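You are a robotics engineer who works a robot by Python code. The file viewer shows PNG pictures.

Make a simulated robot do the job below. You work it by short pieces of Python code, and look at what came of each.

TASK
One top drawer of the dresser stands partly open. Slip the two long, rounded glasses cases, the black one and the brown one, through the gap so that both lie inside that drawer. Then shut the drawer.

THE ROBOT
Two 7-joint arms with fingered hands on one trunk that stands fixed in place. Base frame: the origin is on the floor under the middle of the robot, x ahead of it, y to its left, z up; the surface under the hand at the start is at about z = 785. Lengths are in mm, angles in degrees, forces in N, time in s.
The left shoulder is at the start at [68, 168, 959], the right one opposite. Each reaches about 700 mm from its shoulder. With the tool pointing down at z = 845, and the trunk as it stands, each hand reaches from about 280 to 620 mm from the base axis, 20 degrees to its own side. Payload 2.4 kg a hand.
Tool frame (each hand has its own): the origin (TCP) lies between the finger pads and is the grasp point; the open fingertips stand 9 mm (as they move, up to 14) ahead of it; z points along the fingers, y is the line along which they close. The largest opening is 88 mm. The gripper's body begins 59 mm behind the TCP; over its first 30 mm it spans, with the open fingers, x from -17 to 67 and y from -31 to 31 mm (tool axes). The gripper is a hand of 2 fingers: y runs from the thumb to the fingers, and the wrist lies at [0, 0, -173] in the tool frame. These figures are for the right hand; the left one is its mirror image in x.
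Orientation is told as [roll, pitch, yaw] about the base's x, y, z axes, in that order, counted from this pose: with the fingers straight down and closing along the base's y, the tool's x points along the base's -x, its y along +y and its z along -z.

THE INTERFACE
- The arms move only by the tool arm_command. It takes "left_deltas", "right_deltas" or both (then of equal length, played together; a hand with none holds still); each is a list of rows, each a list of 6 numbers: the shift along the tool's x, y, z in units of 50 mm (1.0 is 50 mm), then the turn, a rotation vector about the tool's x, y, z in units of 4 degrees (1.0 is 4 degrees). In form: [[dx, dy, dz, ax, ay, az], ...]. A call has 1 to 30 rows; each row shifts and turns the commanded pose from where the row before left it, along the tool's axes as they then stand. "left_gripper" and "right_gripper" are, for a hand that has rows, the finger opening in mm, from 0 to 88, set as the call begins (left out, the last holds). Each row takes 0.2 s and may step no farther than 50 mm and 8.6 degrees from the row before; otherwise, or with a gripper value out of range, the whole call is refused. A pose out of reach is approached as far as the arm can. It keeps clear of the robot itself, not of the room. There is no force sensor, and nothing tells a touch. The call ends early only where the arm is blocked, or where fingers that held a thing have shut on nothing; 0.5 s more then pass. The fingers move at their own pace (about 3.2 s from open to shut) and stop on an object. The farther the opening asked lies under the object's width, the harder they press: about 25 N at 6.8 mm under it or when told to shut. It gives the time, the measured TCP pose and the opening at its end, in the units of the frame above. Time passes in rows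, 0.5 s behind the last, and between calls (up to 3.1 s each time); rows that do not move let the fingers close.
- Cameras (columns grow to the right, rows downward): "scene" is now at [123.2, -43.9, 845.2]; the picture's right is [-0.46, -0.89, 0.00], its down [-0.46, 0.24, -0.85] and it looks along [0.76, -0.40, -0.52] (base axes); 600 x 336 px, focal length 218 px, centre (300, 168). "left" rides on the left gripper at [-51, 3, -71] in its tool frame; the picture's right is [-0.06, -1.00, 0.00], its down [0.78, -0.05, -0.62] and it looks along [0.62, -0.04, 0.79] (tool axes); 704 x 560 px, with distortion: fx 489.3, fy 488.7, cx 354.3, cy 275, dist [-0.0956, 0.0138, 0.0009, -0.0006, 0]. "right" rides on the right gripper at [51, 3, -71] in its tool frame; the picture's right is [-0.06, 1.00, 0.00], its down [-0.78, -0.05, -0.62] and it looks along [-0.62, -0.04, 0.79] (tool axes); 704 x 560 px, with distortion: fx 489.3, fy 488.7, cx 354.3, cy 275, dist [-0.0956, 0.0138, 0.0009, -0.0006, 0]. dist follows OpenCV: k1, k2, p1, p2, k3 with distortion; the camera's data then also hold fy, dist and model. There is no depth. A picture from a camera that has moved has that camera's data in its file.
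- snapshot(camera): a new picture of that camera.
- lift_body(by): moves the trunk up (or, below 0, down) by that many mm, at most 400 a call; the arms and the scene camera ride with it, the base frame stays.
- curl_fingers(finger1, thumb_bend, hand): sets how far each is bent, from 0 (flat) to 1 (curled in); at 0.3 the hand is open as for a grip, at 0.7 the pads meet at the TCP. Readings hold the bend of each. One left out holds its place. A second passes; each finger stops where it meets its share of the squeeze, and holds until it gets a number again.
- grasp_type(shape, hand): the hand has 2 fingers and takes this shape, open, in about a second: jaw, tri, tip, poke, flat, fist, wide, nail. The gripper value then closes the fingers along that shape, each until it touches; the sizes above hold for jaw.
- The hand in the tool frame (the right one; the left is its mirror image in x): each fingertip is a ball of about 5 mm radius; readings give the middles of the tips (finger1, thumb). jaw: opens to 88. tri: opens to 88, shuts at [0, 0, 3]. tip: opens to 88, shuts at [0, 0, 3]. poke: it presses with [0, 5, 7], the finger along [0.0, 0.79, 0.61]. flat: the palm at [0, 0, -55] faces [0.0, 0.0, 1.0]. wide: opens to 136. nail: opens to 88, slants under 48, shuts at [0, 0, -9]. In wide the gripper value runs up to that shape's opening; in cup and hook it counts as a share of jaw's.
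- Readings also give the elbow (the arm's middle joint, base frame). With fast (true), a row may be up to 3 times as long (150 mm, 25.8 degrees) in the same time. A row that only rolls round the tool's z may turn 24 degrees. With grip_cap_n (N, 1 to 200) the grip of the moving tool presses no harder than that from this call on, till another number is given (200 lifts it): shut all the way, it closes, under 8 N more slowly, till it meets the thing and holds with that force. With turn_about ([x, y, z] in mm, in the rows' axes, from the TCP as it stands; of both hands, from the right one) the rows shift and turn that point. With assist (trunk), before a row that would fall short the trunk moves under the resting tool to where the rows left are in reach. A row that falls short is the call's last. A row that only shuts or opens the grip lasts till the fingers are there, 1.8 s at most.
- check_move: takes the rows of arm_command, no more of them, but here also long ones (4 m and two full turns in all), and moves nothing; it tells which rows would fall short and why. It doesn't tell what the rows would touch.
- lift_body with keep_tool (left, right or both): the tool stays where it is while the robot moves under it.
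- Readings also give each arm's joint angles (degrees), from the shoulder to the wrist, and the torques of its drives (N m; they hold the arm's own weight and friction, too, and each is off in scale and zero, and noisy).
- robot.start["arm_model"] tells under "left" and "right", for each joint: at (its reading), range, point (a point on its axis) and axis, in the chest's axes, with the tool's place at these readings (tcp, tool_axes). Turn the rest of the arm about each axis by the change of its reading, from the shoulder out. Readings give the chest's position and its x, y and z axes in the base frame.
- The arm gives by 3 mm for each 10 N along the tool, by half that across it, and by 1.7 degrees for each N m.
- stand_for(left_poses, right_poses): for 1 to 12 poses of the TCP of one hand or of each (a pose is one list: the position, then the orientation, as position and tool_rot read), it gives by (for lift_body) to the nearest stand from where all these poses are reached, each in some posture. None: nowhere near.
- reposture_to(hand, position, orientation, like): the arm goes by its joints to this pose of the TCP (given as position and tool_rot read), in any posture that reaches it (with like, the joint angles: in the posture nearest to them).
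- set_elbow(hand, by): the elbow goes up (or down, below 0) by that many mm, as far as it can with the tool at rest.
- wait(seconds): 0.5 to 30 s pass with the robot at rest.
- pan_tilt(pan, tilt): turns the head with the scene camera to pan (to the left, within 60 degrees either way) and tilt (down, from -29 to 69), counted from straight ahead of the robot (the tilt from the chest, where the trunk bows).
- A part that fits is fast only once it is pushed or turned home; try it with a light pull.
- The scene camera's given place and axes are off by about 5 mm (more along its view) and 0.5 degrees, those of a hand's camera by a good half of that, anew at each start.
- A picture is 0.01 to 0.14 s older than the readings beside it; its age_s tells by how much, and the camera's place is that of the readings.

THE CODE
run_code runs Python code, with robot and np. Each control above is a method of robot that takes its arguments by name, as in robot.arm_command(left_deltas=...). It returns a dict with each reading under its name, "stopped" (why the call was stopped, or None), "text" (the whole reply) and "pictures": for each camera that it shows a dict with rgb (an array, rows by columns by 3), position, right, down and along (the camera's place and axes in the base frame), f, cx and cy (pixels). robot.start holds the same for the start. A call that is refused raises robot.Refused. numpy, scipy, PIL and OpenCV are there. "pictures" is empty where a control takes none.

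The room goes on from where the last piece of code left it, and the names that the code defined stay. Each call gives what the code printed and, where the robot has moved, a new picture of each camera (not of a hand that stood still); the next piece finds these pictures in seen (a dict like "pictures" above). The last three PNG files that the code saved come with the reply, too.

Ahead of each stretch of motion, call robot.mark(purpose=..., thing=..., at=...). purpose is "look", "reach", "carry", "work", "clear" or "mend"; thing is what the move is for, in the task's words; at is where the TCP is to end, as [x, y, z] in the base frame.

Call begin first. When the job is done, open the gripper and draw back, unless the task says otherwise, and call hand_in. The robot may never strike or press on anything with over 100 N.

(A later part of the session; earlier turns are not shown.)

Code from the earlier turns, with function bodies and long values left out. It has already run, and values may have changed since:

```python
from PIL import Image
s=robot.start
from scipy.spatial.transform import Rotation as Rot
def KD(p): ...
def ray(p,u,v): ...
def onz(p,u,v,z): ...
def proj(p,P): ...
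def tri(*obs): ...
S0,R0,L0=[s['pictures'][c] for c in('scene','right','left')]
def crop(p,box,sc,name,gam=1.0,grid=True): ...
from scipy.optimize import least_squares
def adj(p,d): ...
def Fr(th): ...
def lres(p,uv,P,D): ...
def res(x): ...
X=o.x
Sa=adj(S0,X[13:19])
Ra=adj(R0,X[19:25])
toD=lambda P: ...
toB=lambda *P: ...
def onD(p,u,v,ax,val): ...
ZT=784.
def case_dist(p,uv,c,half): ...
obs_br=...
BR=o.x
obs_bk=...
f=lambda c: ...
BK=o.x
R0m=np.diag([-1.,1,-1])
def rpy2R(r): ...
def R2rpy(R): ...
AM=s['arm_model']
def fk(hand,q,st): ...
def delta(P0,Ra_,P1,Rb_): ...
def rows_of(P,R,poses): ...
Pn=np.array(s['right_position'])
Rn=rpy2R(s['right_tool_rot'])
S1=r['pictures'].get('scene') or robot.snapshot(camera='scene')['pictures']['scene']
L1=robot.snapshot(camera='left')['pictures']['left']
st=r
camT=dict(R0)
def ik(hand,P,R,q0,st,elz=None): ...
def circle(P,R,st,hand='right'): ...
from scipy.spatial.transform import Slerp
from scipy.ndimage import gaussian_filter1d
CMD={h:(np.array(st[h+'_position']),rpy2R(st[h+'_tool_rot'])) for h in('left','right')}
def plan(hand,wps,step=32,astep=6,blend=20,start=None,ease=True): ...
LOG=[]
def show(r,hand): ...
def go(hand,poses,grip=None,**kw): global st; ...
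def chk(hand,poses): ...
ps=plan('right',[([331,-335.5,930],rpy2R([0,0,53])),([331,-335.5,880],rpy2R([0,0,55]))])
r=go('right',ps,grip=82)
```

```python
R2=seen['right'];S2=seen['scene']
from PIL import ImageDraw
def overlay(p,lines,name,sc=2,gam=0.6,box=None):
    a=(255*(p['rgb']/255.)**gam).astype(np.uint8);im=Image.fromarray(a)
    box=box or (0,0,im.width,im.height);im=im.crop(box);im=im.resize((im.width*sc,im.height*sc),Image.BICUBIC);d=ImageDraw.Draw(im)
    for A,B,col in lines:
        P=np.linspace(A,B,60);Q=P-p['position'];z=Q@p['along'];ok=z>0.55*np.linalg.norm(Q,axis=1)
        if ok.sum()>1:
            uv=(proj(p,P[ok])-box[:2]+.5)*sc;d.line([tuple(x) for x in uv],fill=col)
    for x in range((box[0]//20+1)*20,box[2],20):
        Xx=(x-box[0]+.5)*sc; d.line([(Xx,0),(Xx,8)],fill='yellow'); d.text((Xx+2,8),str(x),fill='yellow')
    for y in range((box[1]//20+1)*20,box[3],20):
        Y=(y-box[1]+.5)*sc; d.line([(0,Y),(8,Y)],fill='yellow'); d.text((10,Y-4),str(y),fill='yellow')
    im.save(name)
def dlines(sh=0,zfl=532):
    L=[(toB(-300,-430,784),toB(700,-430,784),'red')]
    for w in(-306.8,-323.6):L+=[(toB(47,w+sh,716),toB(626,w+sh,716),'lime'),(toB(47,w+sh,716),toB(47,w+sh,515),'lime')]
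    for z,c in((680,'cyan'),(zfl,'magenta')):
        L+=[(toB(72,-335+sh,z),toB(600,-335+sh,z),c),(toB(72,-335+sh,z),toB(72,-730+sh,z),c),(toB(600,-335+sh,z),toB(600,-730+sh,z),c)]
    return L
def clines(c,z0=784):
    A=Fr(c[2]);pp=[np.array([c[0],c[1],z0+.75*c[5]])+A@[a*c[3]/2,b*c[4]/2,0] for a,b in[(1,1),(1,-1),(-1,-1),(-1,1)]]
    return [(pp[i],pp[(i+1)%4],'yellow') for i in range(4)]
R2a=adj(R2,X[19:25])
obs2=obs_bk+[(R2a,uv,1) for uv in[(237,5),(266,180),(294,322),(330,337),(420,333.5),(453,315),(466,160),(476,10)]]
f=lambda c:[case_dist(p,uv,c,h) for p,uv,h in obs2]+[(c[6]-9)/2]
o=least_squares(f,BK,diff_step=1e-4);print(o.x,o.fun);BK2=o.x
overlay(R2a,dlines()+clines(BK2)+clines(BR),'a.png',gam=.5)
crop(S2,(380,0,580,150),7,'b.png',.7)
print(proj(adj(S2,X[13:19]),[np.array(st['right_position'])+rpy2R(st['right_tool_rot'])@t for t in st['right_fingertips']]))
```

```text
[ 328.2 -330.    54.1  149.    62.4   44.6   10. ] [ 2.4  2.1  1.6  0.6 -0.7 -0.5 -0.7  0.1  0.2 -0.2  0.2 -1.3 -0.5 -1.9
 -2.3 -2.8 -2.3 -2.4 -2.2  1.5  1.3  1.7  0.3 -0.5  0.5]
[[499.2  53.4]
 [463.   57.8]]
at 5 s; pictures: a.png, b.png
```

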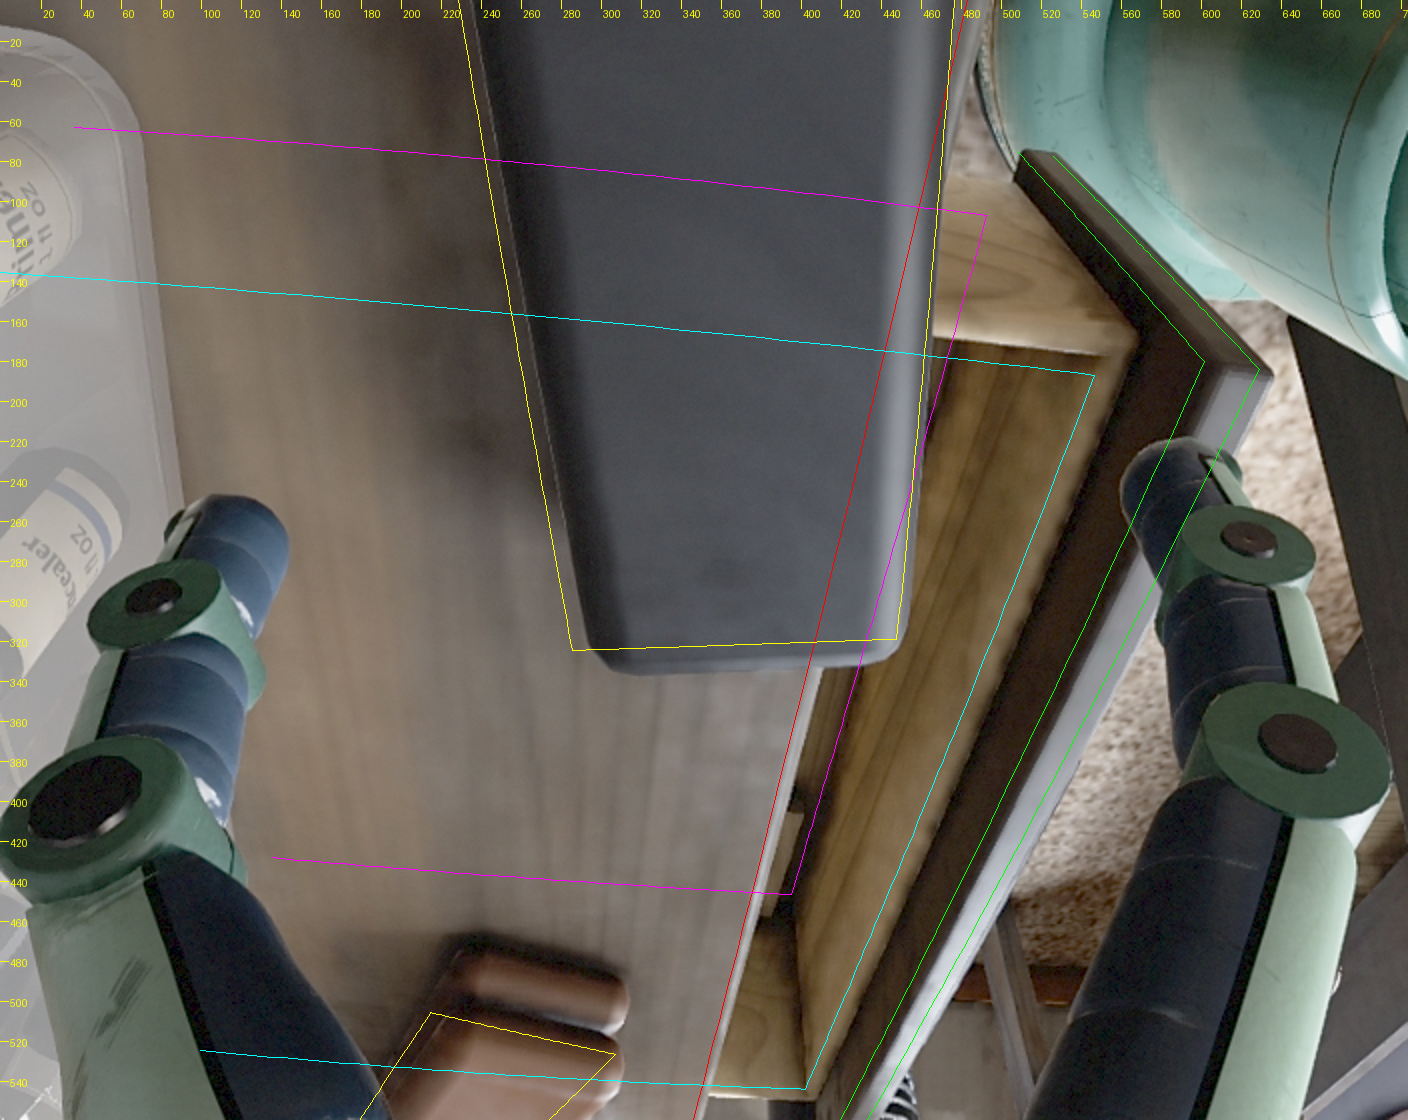

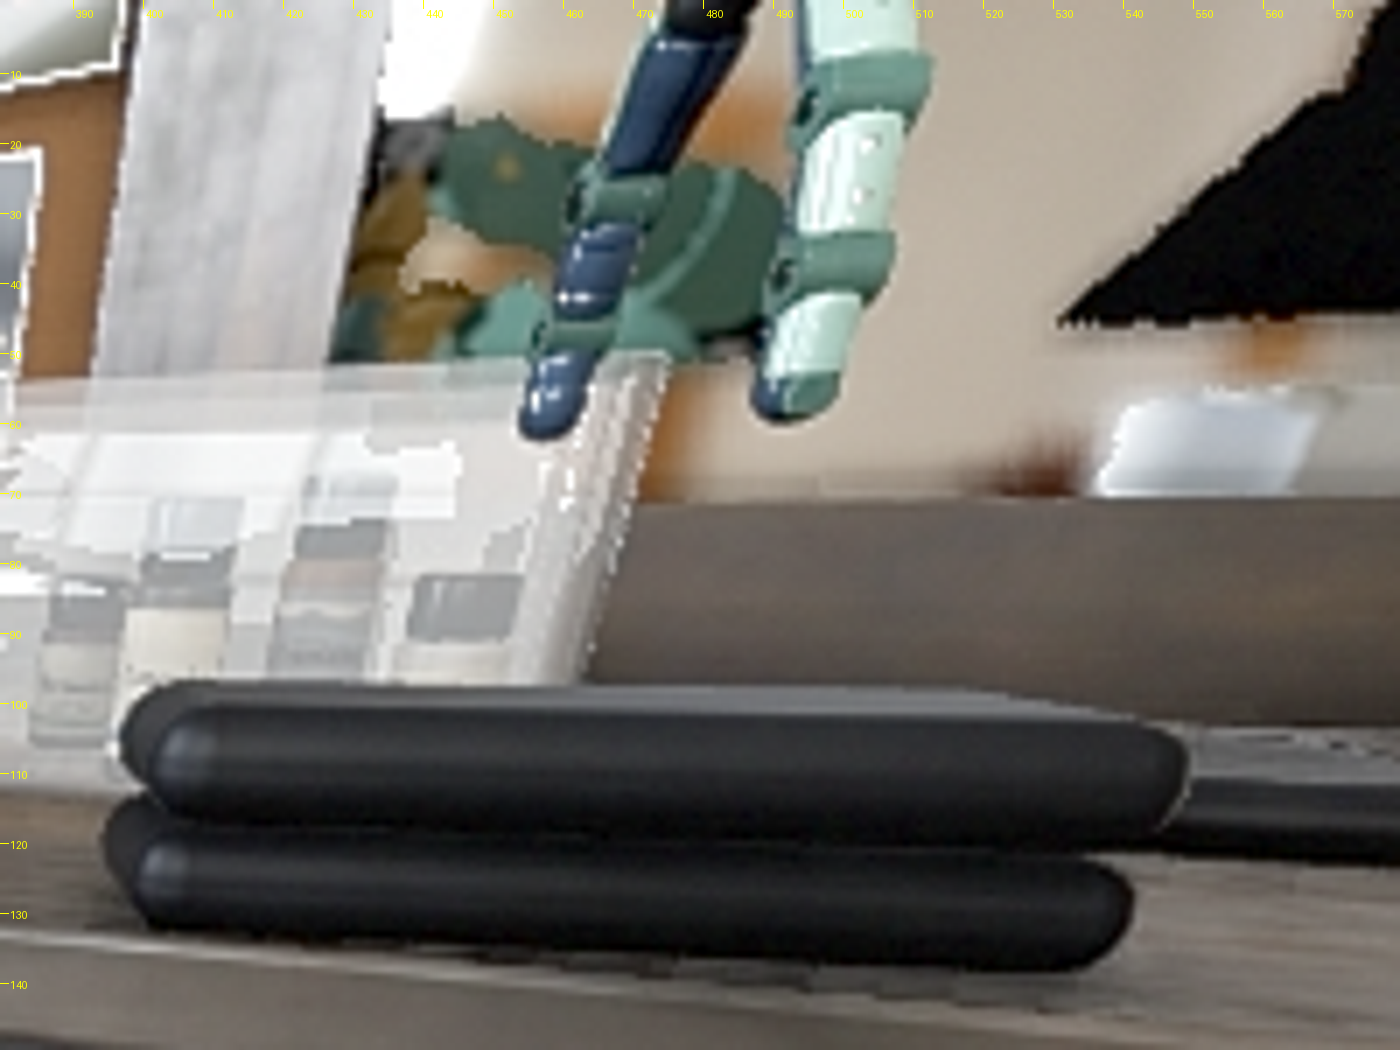

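```python
st2=st
def case_dist(p,uv,c,half,zt=None):
    cx,cy,yaw,Lc,Wc,H,r=c
    o,d=ray(p,*uv); A=Fr(yaw)
    zc=(ZT if zt is None else zt)+H*(0.75 if half else 0.25)
    o=A.T@(o-[cx,cy,zc]); d=A.T@d
    t=-(o@d)+np.linspace(-120,120,961)
    Q=np.abs(o+t[:,None]*d)-np.array([Lc/2-r,Wc/2-r,max(H/4-r,0)])
    return (np.linalg.norm(np.maximum(Q,0),axis=1)+np.minimum(Q.max(1),0)).min()-r
V0=dict(th=45.2,wt=-428,zt=784,wf=-305,wfi=-322,zf=716,u0=47,u1=626,zb=515,wc=-447,g=X[10:13],S=np.zeros(6),R=np.zeros(6),L=np.zeros(6),bk=BK2,br=BR,ui0=70,ui1=600,zs=682,zfl=532,wi=-333,wb=-720,n0=np.zeros(6),n2=np.zeros(6),s2=np.zeros(6))
def pack(V): return np.hstack([np.ravel(V[k]) for k in V]).astype(float)
def unpack(x,V):
    out={};i=0
    for k in V:
        n=np.size(V[k]);out[k]=x[i] if np.ndim(V[k])==0 else x[i:i+n];i+=n
    return out
from types import SimpleNamespace as NS
EXTRA=[]
def res2(x,V,lab=False):
    v=NS(**unpack(x,V));Fm=Fr(v.th);U,W,Z=Fm.T;P=lambda *a:Fm@np.array(a)
    S=adj(S0,v.S);R=adj(adj(R0,v.R),v.n0);L=adj(L0,v.L);Rb=adj(adj(R2,v.R),v.n2);Sb=adj(adj(S2,v.S),v.s2)
    out={}
    def ln(n,c,uvs,p,D,k=1): out[n]=[k*lres(c,uv,p,D) for uv in uvs]
    def pt(n,c,uv,p,k=1): out[n]=list(k*(proj(c,p)[0]-uv))
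    ln('topR',R,[(400,15.5),(480,94),(560,179)],P(0,v.wt,v.zt-1.5),U)
    ln('topR2',Rb,[(410,336),(380,452),(354,546)],P(0,v.wt,v.zt-1.5),U)
    ln('topS',S,[(44,71.5),(115,75),(181,79),(240,82.5),(298,85.7),(400,91.5),(500,96.5)],P(0,v.wt-1,v.zt-1),U)
    ln('fR',R,[(611,0),(694,113.5)],P(0,v.wf,v.zf),U);ln('fiR',R,[(587,0),(703,164)],P(0,v.wfi,v.zf),U)
    ln('fiL',L,[(546,0),(603,99)],P(0,v.wfi,v.zf),U)
    ln('fS',S,[(60,136.3),(115,145),(325,178.8)],P(0,v.wf-.5,v.zf-.5),U);ln('fiS',S,[(77,133),(345,173.3)],P(0,v.wfi,v.zf),U)
    pt('cL',L,[608,155.5],P(v.u0,v.wf,v.zf));pt('ciL',L,[627.5,143],P(v.u0,v.wfi,v.zf))
    pt('cS',S,[360.5,185],P(v.u0,v.wf,v.zf));pt('c1S',S,[2.5,127],P(v.u1,v.wf,v.zf))
    pt('cS2',Sb,[402.5,235.5],P(v.u0,v.wf,v.zf),.7);pt('c1S2',Sb,[81,154],P(v.u1,v.wf,v.zf),.7)
    pt('cR2',Rb,[637,186],P(v.u0,v.wf,v.zf),.7);pt('ciR2',Rb,[609,182],P(v.u0,v.wfi,v.zf),.5);pt('cbR2',Rb,[526,75],P(v.u0,v.wf,v.zb),.7)
    ln('fR2',Rb,[(560,342),(480,497)],P(0,v.wf,v.zf),U,.3)
    pt('bS',S,[1027/3,892/3],P(v.u0,v.wf,v.zb),.5);pt('b1S',S,[208/3,648/3],P(v.u1,v.wf,v.zb),.5);pt('bL',L,[538,84],P(v.u0,v.wf,v.zb),.3)
    pt('gS',S,[272,32],v.g,.5);pt('gR',R,[371.5,388],v.g,.3)
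    ln('closed',S,[(390,136),(597,156)],P(0,v.wc,v.zf),U)
    ln('sideL',L,[(608,106),(703,42)],P(v.ui0-8,0,v.zs),W,.5);ln('sideR2',Rb,[(467,167),(547,176)],P(v.ui0-1,0,v.zs-2),W,.5)
    ln('sideS',S,[(345.3,172)],P(v.ui0,0,v.zs-3),W,.5)
    ln('side1S',S,[(79,132.5),(119,118),(159,105.5)],P(v.ui1+6,0,v.zs),W);ln('side1R',R,[(671,301),(703,281)],P(v.ui1+8,0,v.zs),W);ln('side1R2',Rb,[(356,548),(400,550)],P(v.ui1+7,0,v.zs),W,.5)
    pt('flS',S,[205.5,135.5],P(v.ui1,v.wb,v.zfl));pt('flS2',Sb,[240.5,165.5],P(v.ui1,v.wb,v.zfl));ln('flbS',S,[(347,153)],P(0,v.wb,v.zfl),U)
    ln('flR',R,[(530,0),(660,165)],P(0,v.wi,v.zfl),U,.5);pt('flR2',Rb,[399,448],P(v.ui1,v.wi,v.zfl),.3);ln('flL',L,[(575,38),(617,10)],P(v.ui0,0,v.zfl),W,.4)
    Pt=np.array(st2['right_position']);Rt=rpy2R(st2['right_tool_rot'])
    pt('tip1',Sb,[491.5,55],Pt+Rt@st2['right_fingertips'][0],.6);pt('tip2',Sb,[458.3,58.3],Pt+Rt@st2['right_fingertips'][1],.6)
    m={id(Ra):R,id(Sa):S,id(R2a):Rb}
    out['bk']=[case_dist(m[id(p)],uv,v.bk,h,v.zt)*(2 if p is R2a else 1) for p,uv,h in obs2]+[(v.bk[6]-10)/1]
    out['br']=[case_dist(m[id(p)],uv,v.br,h,v.zt)*(.5 if p is Sa else 1) for p,uv,h in obs_br]+[(v.br[6]-10)/1]+[case_dist(Rb,uv,v.br,h,v.zt) for uv,h in[((314.5,497),0),((312,531),1)]]
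    out['pS']=list(v.S/[4,4,7,.5,.5,.5]*.7);out['pR']=list(v.R/[2.5,2.5,3.5,.3,.3,.3]*.7);out['pL']=list(v.L/[2.5,2.5,3.5,.3,.3,.3]*.7)
    for k in V:
        if k[0] in'ns' and k[1:].isdigit(): out['p'+k]=list(getattr(v,k)/[.7,.7,.7,.12,.12,.12]*.7)
    out['zt']=[(v.zt-785)/4*.7]
    for e in EXTRA: e(v,P,U,W,ln,pt,out)
    return out if lab else np.hstack(list(out.values()))
def BA(V):
    o=least_squares(res2,pack(V),args=(V,),x_scale='jac',loss='soft_l1',max_nfev=40)
    V1=unpack(o.x,V);sd=unpack(np.sqrt(np.diag(np.linalg.pinv(o.jac.T@o.jac))*.5),V)
    for k in V1:print(k,np.round(V1[k],1),'+-',np.round(sd[k],1))
    print({k:np.round(e,1).tolist() for k,e in res2(o.x,V,True).items() if np.abs(e).max()>1.2})
    return V1
V1=BA(V0)
```

```text
th 45.0 +- 0.3
wt -427.5 +- 1.5
zt 785.9 +- 1.2
wf -302.9 +- 2.0
wfi -320.3 +- 1.9
zf 716.6 +- 1.5
u0 45.5 +- 2.4
u1 640.5 +- 7.3
zb 506.0 +- 3.6
wc -442.6 +- 3.7
g [ 676.  -270.4  850.9] +- [5.3 2.8 3.2]
S [ 3.1  0.9 -7.3 -0.4  0.1  0.7] +- [2.3 1.9 2.3 0.3 0.3 0.2]
R [ 0.4 -2.8 -4.8  0.1  0.2  0.5] +- [1.5 1.3 1.8 0.2 0.2 0.3]
L [ 0.7  1.5 -1.   0.   0.  -0. ] +- [2.2 2.  3.1 0.2 0.2 0.2]
bk [ 325.1 -333.7   54.8  153.6   59.8   43.2    9.9] +- [1.  1.6 0.4 1.5 0.7 0.7 0.6]
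br [ 587.4 -146.3   24.6  155.1   59.7   42.7   10. ] +- [2.2 2.  0.4 1.8 0.7 1.1 0.7]
ui0 67.8 +- 2.5
ui1 623.0 +- 6.1
zs 673.7 +- 2.1
zfl 521.7 +- 3.6
wi -328.4 +- 2.7
wb -746.4 +- 6.1
n0 [ 0.2 -0.2  0.1  0.   0.   0. ] +- [0.7 0.7 0.7 0.1 0.1 0.1]
n2 [-0.1 -0.  -0.3  0.   0.   0. ] +- [0.7 0.7 0.7 0.1 0.1 0.1]
s2 [-0.2  0.  -0.1  0.  -0.   0. ] +- [0.7 0.6 0.7 0.1 0.1 0.1]
{'topR': [-0.5, -1.5, -0.5], 'fR': [2.6, -0.4], 'fR2': [-0.6, -1.5], 'pR': [0.1, -0.8, -1.0, 0.1, 0.4, 1.2]}
at 5 s; pictures: none, as the robot has not moved
```

```python
Pt=np.array(st2['right_position']);Rt=rpy2R(st2['right_tool_rot'])
tips=[Pt+Rt@t for t in st2['right_fingertips']]
print(proj(R2,tips),proj(adj(R2,V1['R']),tips))
tips0=[Pn+Rn@t for t in s['right_fingertips']]
print(proj(R0,tips0),proj(adj(R0,V1['R']),tips0))
crop(R2,(40,220,180,350),8,'a.png',.5);crop(R2,(540,200,680,330),8,'b.png',.5)
```

```text
[[591.6 229.1]
 [101.1 255.1]] [[576.  244.1]
 [109.5 272.7]]
[[615.2 232.3]
 [ 98.5 258.9]] [[598.5 246.9]
 [106.9 276.1]]
at 5 s; pictures: a.png, b.png
```

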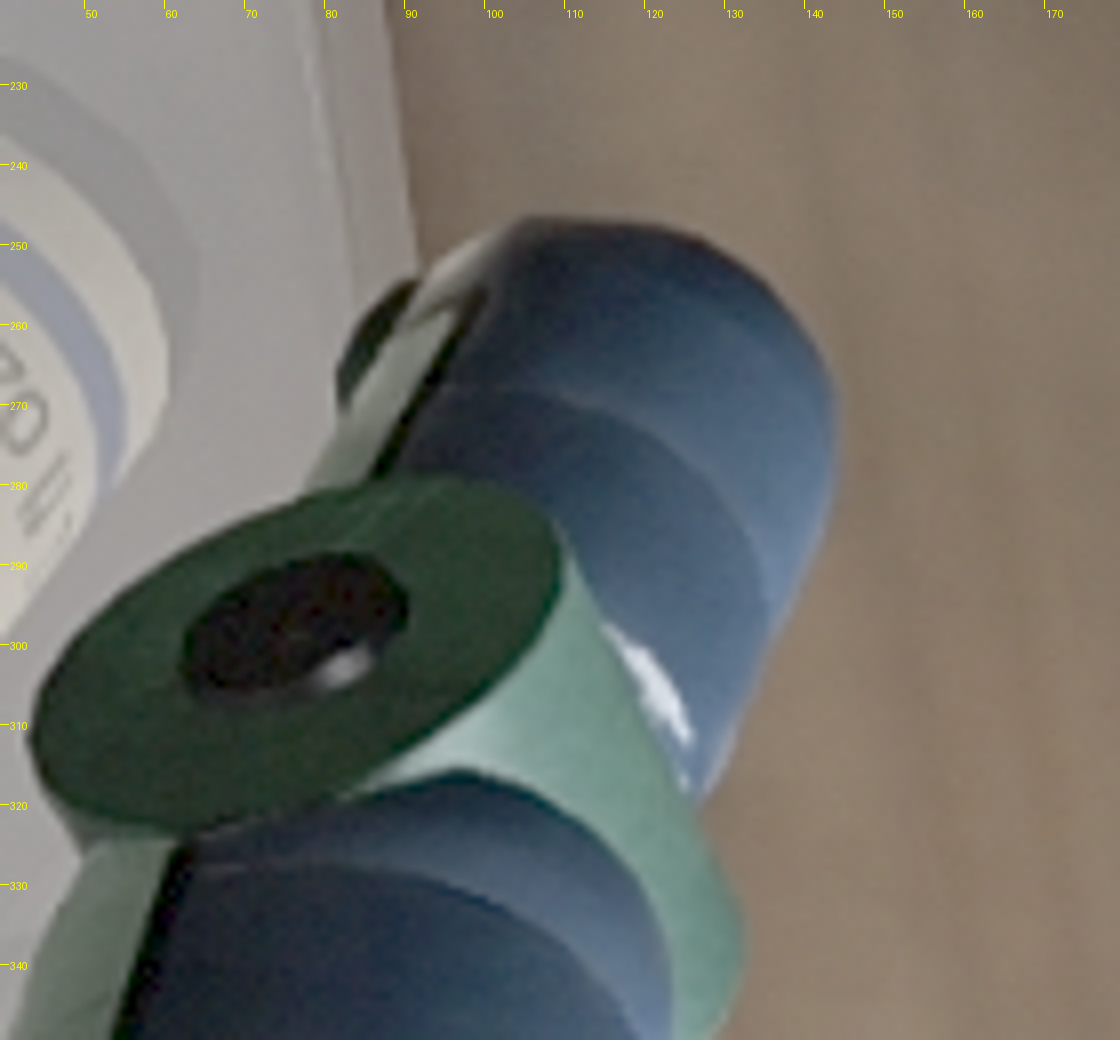

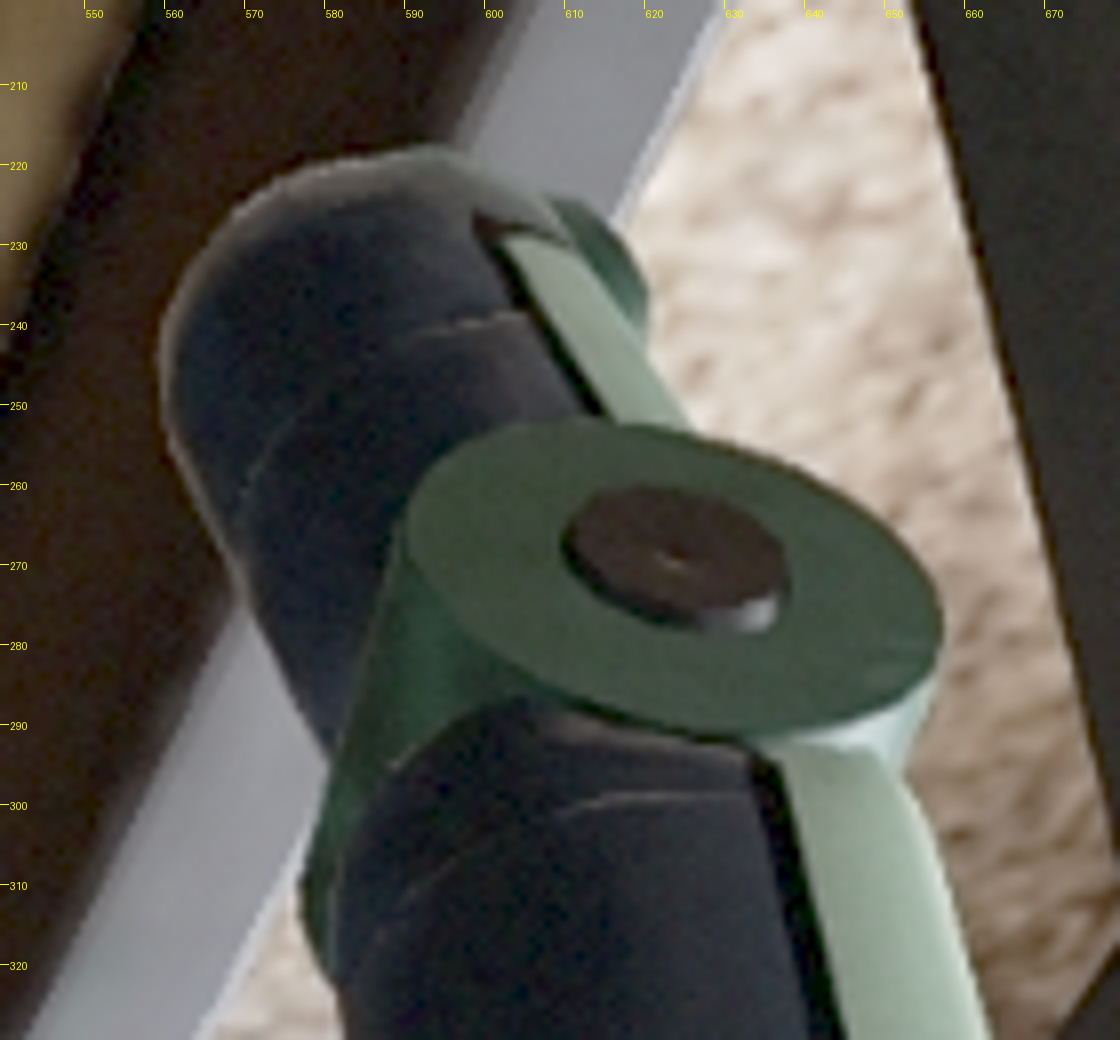

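```python
F=Fr(45.0);ZT=786.
robot.mark(purpose="reach",thing="black glasses case",at=[326,-334.3,802])
r=go('right',plan('right',[([326.3,-333.8,850],rpy2R([0,0,54.8])),([326.3,-333.8,801.5],rpy2R([0,0,54.8]))],step=22,blend=8))
R3=r['pictures']['right'];S3=r['pictures']['scene'];st3=r
r=go('right',[CMD['right']]*2,grip=0)
crop(S3,(380,0,580,150),7,'a.png',.7);crop(r['pictures']['scene'],(380,0,580,150),7,'b.png',.7)
```

```text
t 6.3 stopped None pos [326.6, -333.3, 802.0] D [  -4.7 -466.6  802. ] rot [-0.1, 0.0, 55.1] err [0.3 0.5 0.5]
 grip 81.4 [[-0.4, 46.3, 4.1], [0.4, -45.8, 2.4]] elbowD [-241.5 -376.5  961.4] chest [51.3, -1.7, 963.1]
 q [135.8, 89.9, -120.8, 121.2, 91.9, -93.2, -113.8] tau [3.98, -4.04, 4.23, 0.28, -0.13, -0.1, 0.0]
 !! right joints allow a turn about the tool's z of [280.0, -50.0]
Traceback (most recent call last):
  File "code15", line 5, in <module>
    R3=r['pictures']['right'];S3=r['pictures']['scene'];st3=r
       ~~~~~~~~~~~~~^^^^^^^^^
KeyError: 'right'
at 6 s; pictures: scene, right
```

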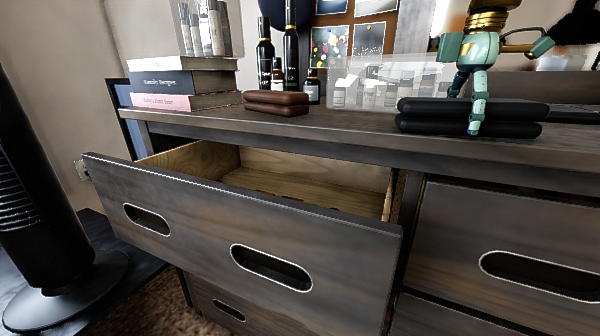

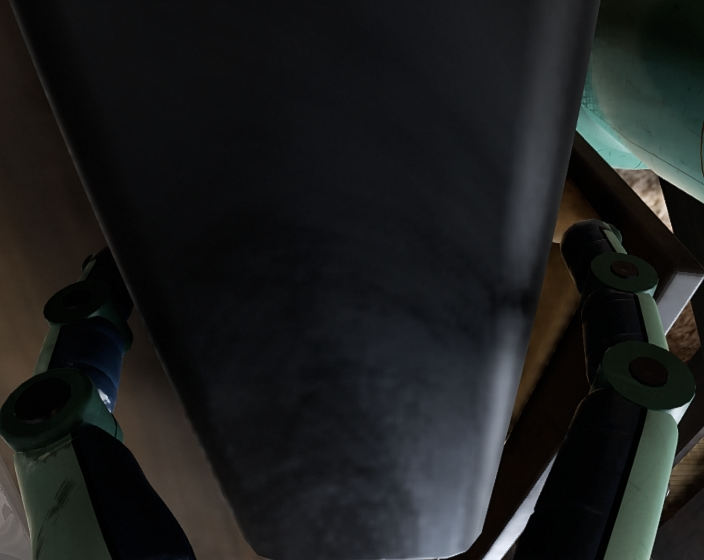

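```python
R3=seen['right'];S3=seen['scene'];st3=st
r=go('right',[CMD['right']],grip=0)
S4=robot.snapshot(camera='scene')['pictures']['scene']
crop(S4,(380,0,580,150),7,'a.png',.7)
```

```text
t 8.0 stopped None pos [326.0, -333.5, 801.9] D [  -5.3 -466.3  801.9] rot [-0.1, 0.0, 55.1] err [-0.3  0.3  0.4]
 grip 51.4 [[-0.5, 31.2, 2.3], [0.5, -32.8, 3.9]] elbowD [-241.5 -376.5  961.4] chest [51.4, -1.7, 963.1]
 q [135.9, 90.1, -120.8, 121.3, 91.9, -93.3, -113.9] tau [3.72, -4.79, 3.85, 0.01, 0.02, -0.09, 0.06]
 !! right joints allow a turn about the tool's z of [280.0, -50.0]
at 8 s; pictures: scene, right, a.png
```

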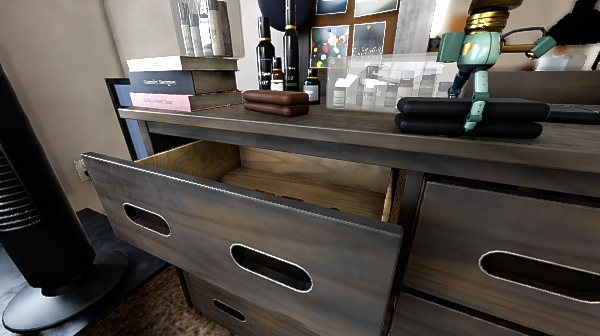

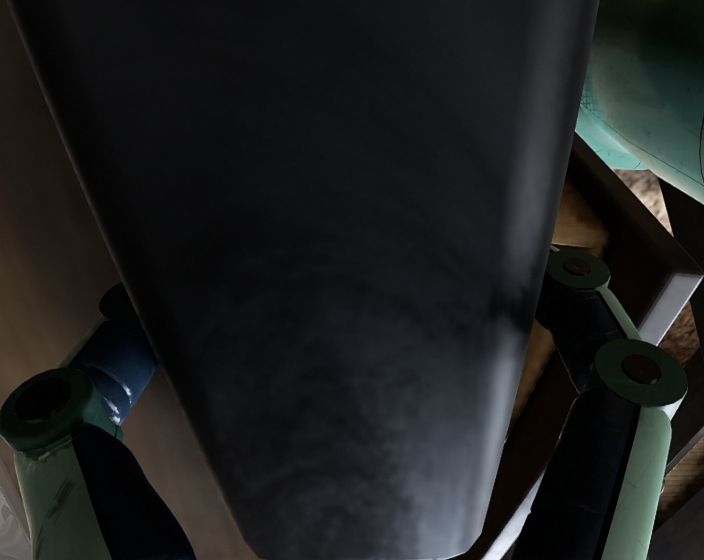

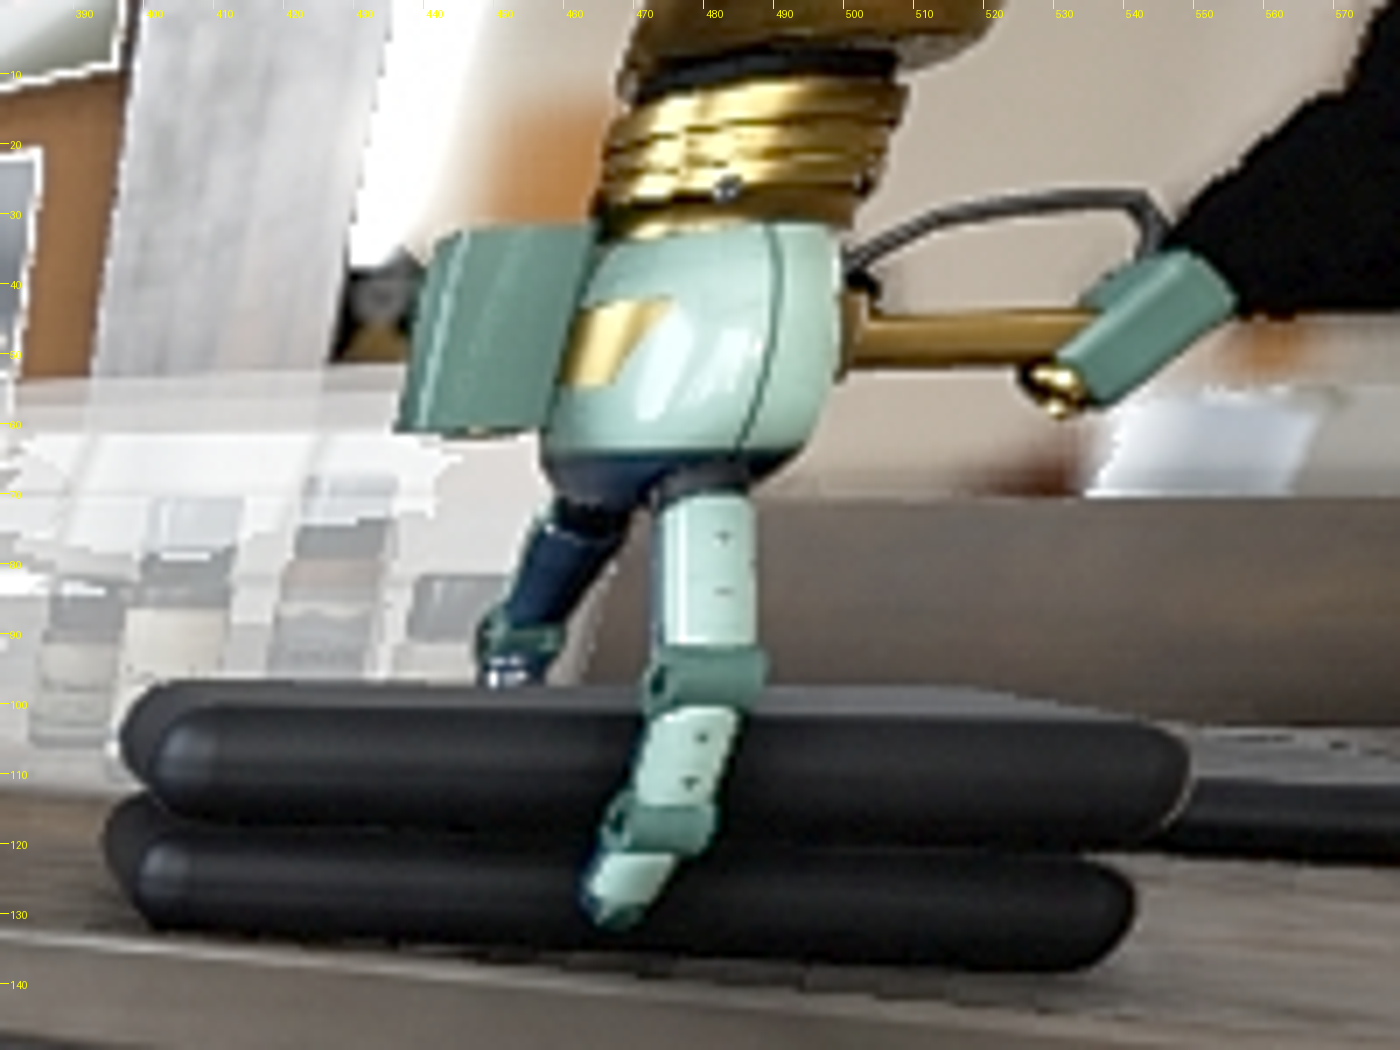

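```python
def onT(p,uv,stt,ax=1,val=0):
    Pt=np.array(stt['right_position']);Rt=rpy2R(stt['right_tool_rot']);o,d=ray(p,*uv);o=Rt.T@(o-Pt);d=Rt.T@d;return o+d*(val-o[ax])/d[ax]
def radT(p,uv,stt):
    Pt=np.array(stt['right_position']);Rt=rpy2R(stt['right_tool_rot']);o,d=ray(p,*uv);o=Rt.T@(o-Pt);d=Rt.T@d;t=-(o[:2]@d[:2])/(d[:2]@d[:2]);Q=o+t*d;return Q,round(np.hypot(*Q[:2]),1)
S4a=adj(S4,V1['S'])
for nm,uv in[('block bl',(436,61)),('block tl',(441,34)),('palm l',(457,64)),('palm r',(500,45)),('cam lens',(530,55)),('cam back',(556,42)),('ring l',(465,25)),('ring r',(508,14)),('wrist l',(470,2)),('wrist r',(521,1)),('cable',(540,27))]:
    print(nm,onT(S4a,uv,st),radT(S4a,uv,st))
print(onT(S4a,(467,127),st,0),onT(S4a,(474,118),st,0),onT(S4a,(480,97),st,0),onT(S4a,(480,70),st,0),onT(S4a,(453,91),st,0))
```

```text
block bl [-41.    0.  -71.2] (array([-38.4, -10. , -71.6]), np.float64(39.7))
block tl [ -41.8    0.  -100.4] (array([ -39.2,  -10.2, -101.6]), np.float64(40.5))
palm l [-16.9   0.  -67.4] (array([-15.2,  -5.1, -67.5]), np.float64(16.1))
palm r [ 22.2   0.  -86.5] (array([ 18.4,   8.3, -85.8]), np.float64(20.2))
cam lens [ 54.5   0.  -75.3] (array([ 42. ,  22.9, -74.3]), np.float64(47.8))
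cam back [ 73.9   0.  -87.5] (array([ 54.2,  32.6, -84.8]), np.float64(63.3))
ring l [ -18.7    0.  -108.3] (array([ -16.9,   -5.5, -109.1]), np.float64(17.8))
ring r [  20.6    0.  -116.5] (array([  17.2,    7.6, -115.2]), np.float64(18.8))
wrist l [ -19.4    0.  -130.2] (array([ -17.5,   -5.7, -131.4]), np.float64(18.4))
wrist r [  28.9   -0.  -127.6] (array([  23.7,   11.1, -125.4]), np.float64(26.1))
cable [  54.3   -0.  -102.6] (array([ 41.9,  22.8, -99.7]), np.float64(47.7))
[ 0. 32.  3.] [ 0.  42.2 -9.8] [  0.   41.3 -32.7] [  0.   22.9 -60.2] [  0.  -40.4 -33.1]
at 8 s; pictures: none, as the robot has not moved
```

```python
def RD(lean=0,tilt=0,yaw=0): return F@Fr(yaw)@Rot.from_euler('x',-lean,degrees=True).as_matrix()@Rot.from_euler('y',-tilt,degrees=True).as_matrix()@R0m
print(toD(RD(5)[:,2]).round(3).tolist(),toD(RD(0,20)[:,2]).round(3).tolist())
for P,R in[(toB(180,-370,830),RD(4)),(toB(180,-384,640),RD(4)),(toB(180,-386,538),RD(5)),(toB(355,-386,538),RD(4,20))]:
    circle(P,R,st)
chk('right',[(toB(-5,-466,835),CMD['right'][1]),(toB(180,-370,830),RD(4)),(toB(180,-384,640),RD(4)),(toB(180,-386,538),RD(5))])
```

```text
[0.0, -0.087, -0.996] [0.342, -0.0, -0.94]
 wrist [ 180.  -357.9 1002.6] dist 319 of 523
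   0 [  45.5 -255.8 1188.4] top 230 front 289 wristbend 40
   20 [   4.  -313.2 1176. ] top 230 front 289 wristbend 45
   40 [ -29.7 -365.6 1140.4] top 230 front 289 wristbend 57
   60 [ -51.7 -406.9 1085.9] top 230 front 289 wristbend 71
   80 [ -59.4 -431.9 1019. ] top 229 front 289 wristbend 87
   100 [ -51.7 -437.8  947.9] top 164 front 266 wristbend 104
   120 [ -29.6 -423.7  881. ] top 97 front 207 wristbend 120
 wrist [ 180.  -371.9  812.6] dist 356 of 523
   0 [ 126.1 -328.  1053.8] top 65 front 108 wristbend 14
   20 [  81.1 -375.6 1043.3] top 65 front 108 wristbend 24
   40 [  34.2 -411.5 1013.1] top 65 front 108 wristbend 38
   60 [  -9.  -431.3  966.9] top 65 front 108 wristbend 53
   80 [ -43.3 -432.7  910.1] top 64 front 108 wristbend 68
   100 [ -64.5 -415.4  849.7] top 59 front 108 wristbend 82
   120 [ -70.1 -381.5  792.9] top 49 front 101 wristbend 95
 wrist [ 180.  -370.9  710.3] dist 409 of 523
   0 [ 139.5 -338.1  956. ] top 65 front 46 wristbend 10
   20 [  99.8 -377.6  948.2] top 57 front 47 wristbend 20
   40 [  55.5 -404.8  925.8] top 47 front 47 wristbend 33
   60 [  12.1 -416.4  891.4] top 39 front 47 wristbend 45
   80 [ -25.2 -411.   849.3] top 36 front 47 wristbend 57
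   100 [ -52.  -389.2  804.5] top 44 front 47 wristbend 68
   120 [ -65.  -353.8  762.4] top 72 front 43 wristbend 78
 wrist [ 295.8 -374.7  700.2] dist 496 of 523
   0 [ 158.2 -296.9  895.3] top 74 front 41 wristbend 21
   20 [ 141.9 -320.4  891. ] top 70 front 44 wristbend 21
   40 [ 123.  -338.5  878.7] top 66 front 47 wristbend 24
   60 [ 103.7 -349.   859.7] top 64 front 48 wristbend 30
   80 [  86.4 -350.6  836.6] top 65 front 47 wristbend 37
   100 [  73.2 -343.2  811.9] top 69 front 44 wristbend 43
   120 [  65.6 -327.5  788.7] top 77 front 37 wristbend 49
every row is in reach
right fingertips at the last pose, as now bent (base frame): [[379.0, -124.0, 532.0], [424.0, -169.0, 538.0]]
at 8 s; pictures: scene
```

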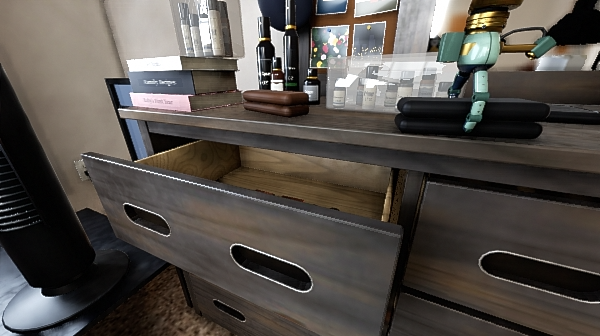

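```python
robot.mark(purpose="carry",thing="black glasses case",at=[float(v) for v in toB(178,-385,539).round()])
Rg=CMD['right'][1]
ps=plan('right',[(toB(-5,-466,838),Rg),(toB(130,-385,838),RD(2,0,2)),(toB(178,-367,820),RD(3)),(toB(178,-367,790),RD(3))],step=28,blend=12);print(len(ps))
r=go('right',ps)
```

```text
12
t 10.8 stopped None pos [381.8, -131.6, 789.1] D [ 176.9 -363.   789.1] rot [-3.0, -0.2, 45.1] err [-3.6  2.  -0.9]
 grip 51.0 [[-0.5, 31.2, 2.3], [0.5, -32.8, 3.9]] elbowD [ -56.1 -427.4 1034.8] chest [53.4, -0.3, 963.5]
 q [126.3, 44.6, -119.4, 120.0, 97.2, -72.9, -65.1] tau [8.04, -1.97, 3.94, -0.52, 0.0, -0.08, 0.0]
 !! right joints allow a turn about the tool's z of [240.0, -100.0]
at 11 s; pictures: scene, right
```

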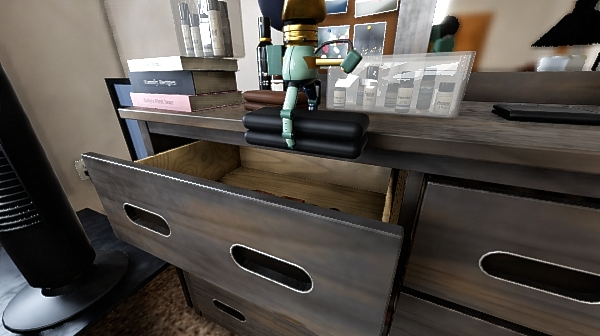

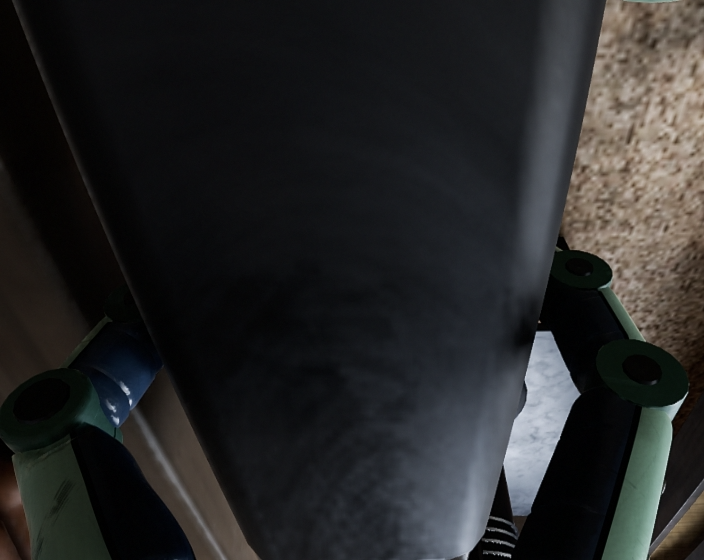

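```python
q=robot.snapshot(camera='right');print([k for k in q]);R5=q['pictures']['right'];S5=robot.snapshot(camera='scene')['pictures']['scene'];st5=st
def toolfromcam(p):
    A=np.stack([p['right'],p['down'],p['along']],1);B=np.stack([camT['right'],camT['down'],camT['along']],1)
    R=Rot.from_matrix(A@B.T).as_matrix();off=Rn.T@(R0['position']-Pn);return p['position']-R@off,R
P_,R_=toolfromcam(R5);print(toD(P_),R2rpy(R_),S5['position'],S4['position'])
stx={'right_position':P_,'right_tool_rot':R2rpy(R_)}
def dlines(sh=0,v=None):
    v=NS(**(v or V1))
    L=[(toB(-300,v.wt,v.zt-1.5),toB(700,v.wt,v.zt-1.5),'red')]
    for w in(v.wf,v.wfi):L+=[(toB(v.u0,w+sh,v.zf),toB(v.u1,w+sh,v.zf),'lime'),(toB(v.u0,w+sh,v.zf),toB(v.u0,w+sh,v.zb),'lime')]
    for z,c in((v.zs,'cyan'),(v.zfl,'magenta')):
        L+=[(toB(v.ui0,v.wi+sh,z),toB(v.ui1,v.wi+sh,z),c),(toB(v.ui0,v.wi+sh,z),toB(v.ui0,v.wb+sh,z),c),(toB(v.ui1,v.wi+sh,z),toB(v.ui1,v.wb+sh,z),c),(toB(v.ui0,v.wb+sh,z),toB(v.ui1,v.wb+sh,z),c)]
    return L
overlay(adj(R5,V1['R']),dlines(),'a.png',gam=.45)
S5a=adj(S5,V1['S'])
overlay(S5a,dlines()+[(P_,P_-173*R_[:,2],'yellow')],'b.png',sc=5,box=(200,0,460,240),gam=.7)
for uv in[(283,15),(326,10),(283,2),(326,2)]:print(radT(S5a,uv,stx))
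L5=robot.snapshot(camera='left')['pictures']['left'];overlay(adj(L5,V1['L']),dlines(),'c.png',sc=4,box=(440,0,704,240))
```

```text
['stopped', 'text', 'taken', 'pictures']
[ 177.7 -365.8  789. ] [-3.1 -0.2 45.1] [131.3 -33.1 859.6] [130.8 -33.8 858.9]
(array([ -15.3,    8.1, -128.7]), np.float64(17.4))
(array([  25.8,   -8.7, -131.4]), np.float64(27.2))
(array([ -14.7,    7.8, -139.6]), np.float64(16.7))
(array([  25.6,   -8.7, -138. ]), np.float64(27.0))
at 11 s; pictures: a.png, b.png, c.png
```

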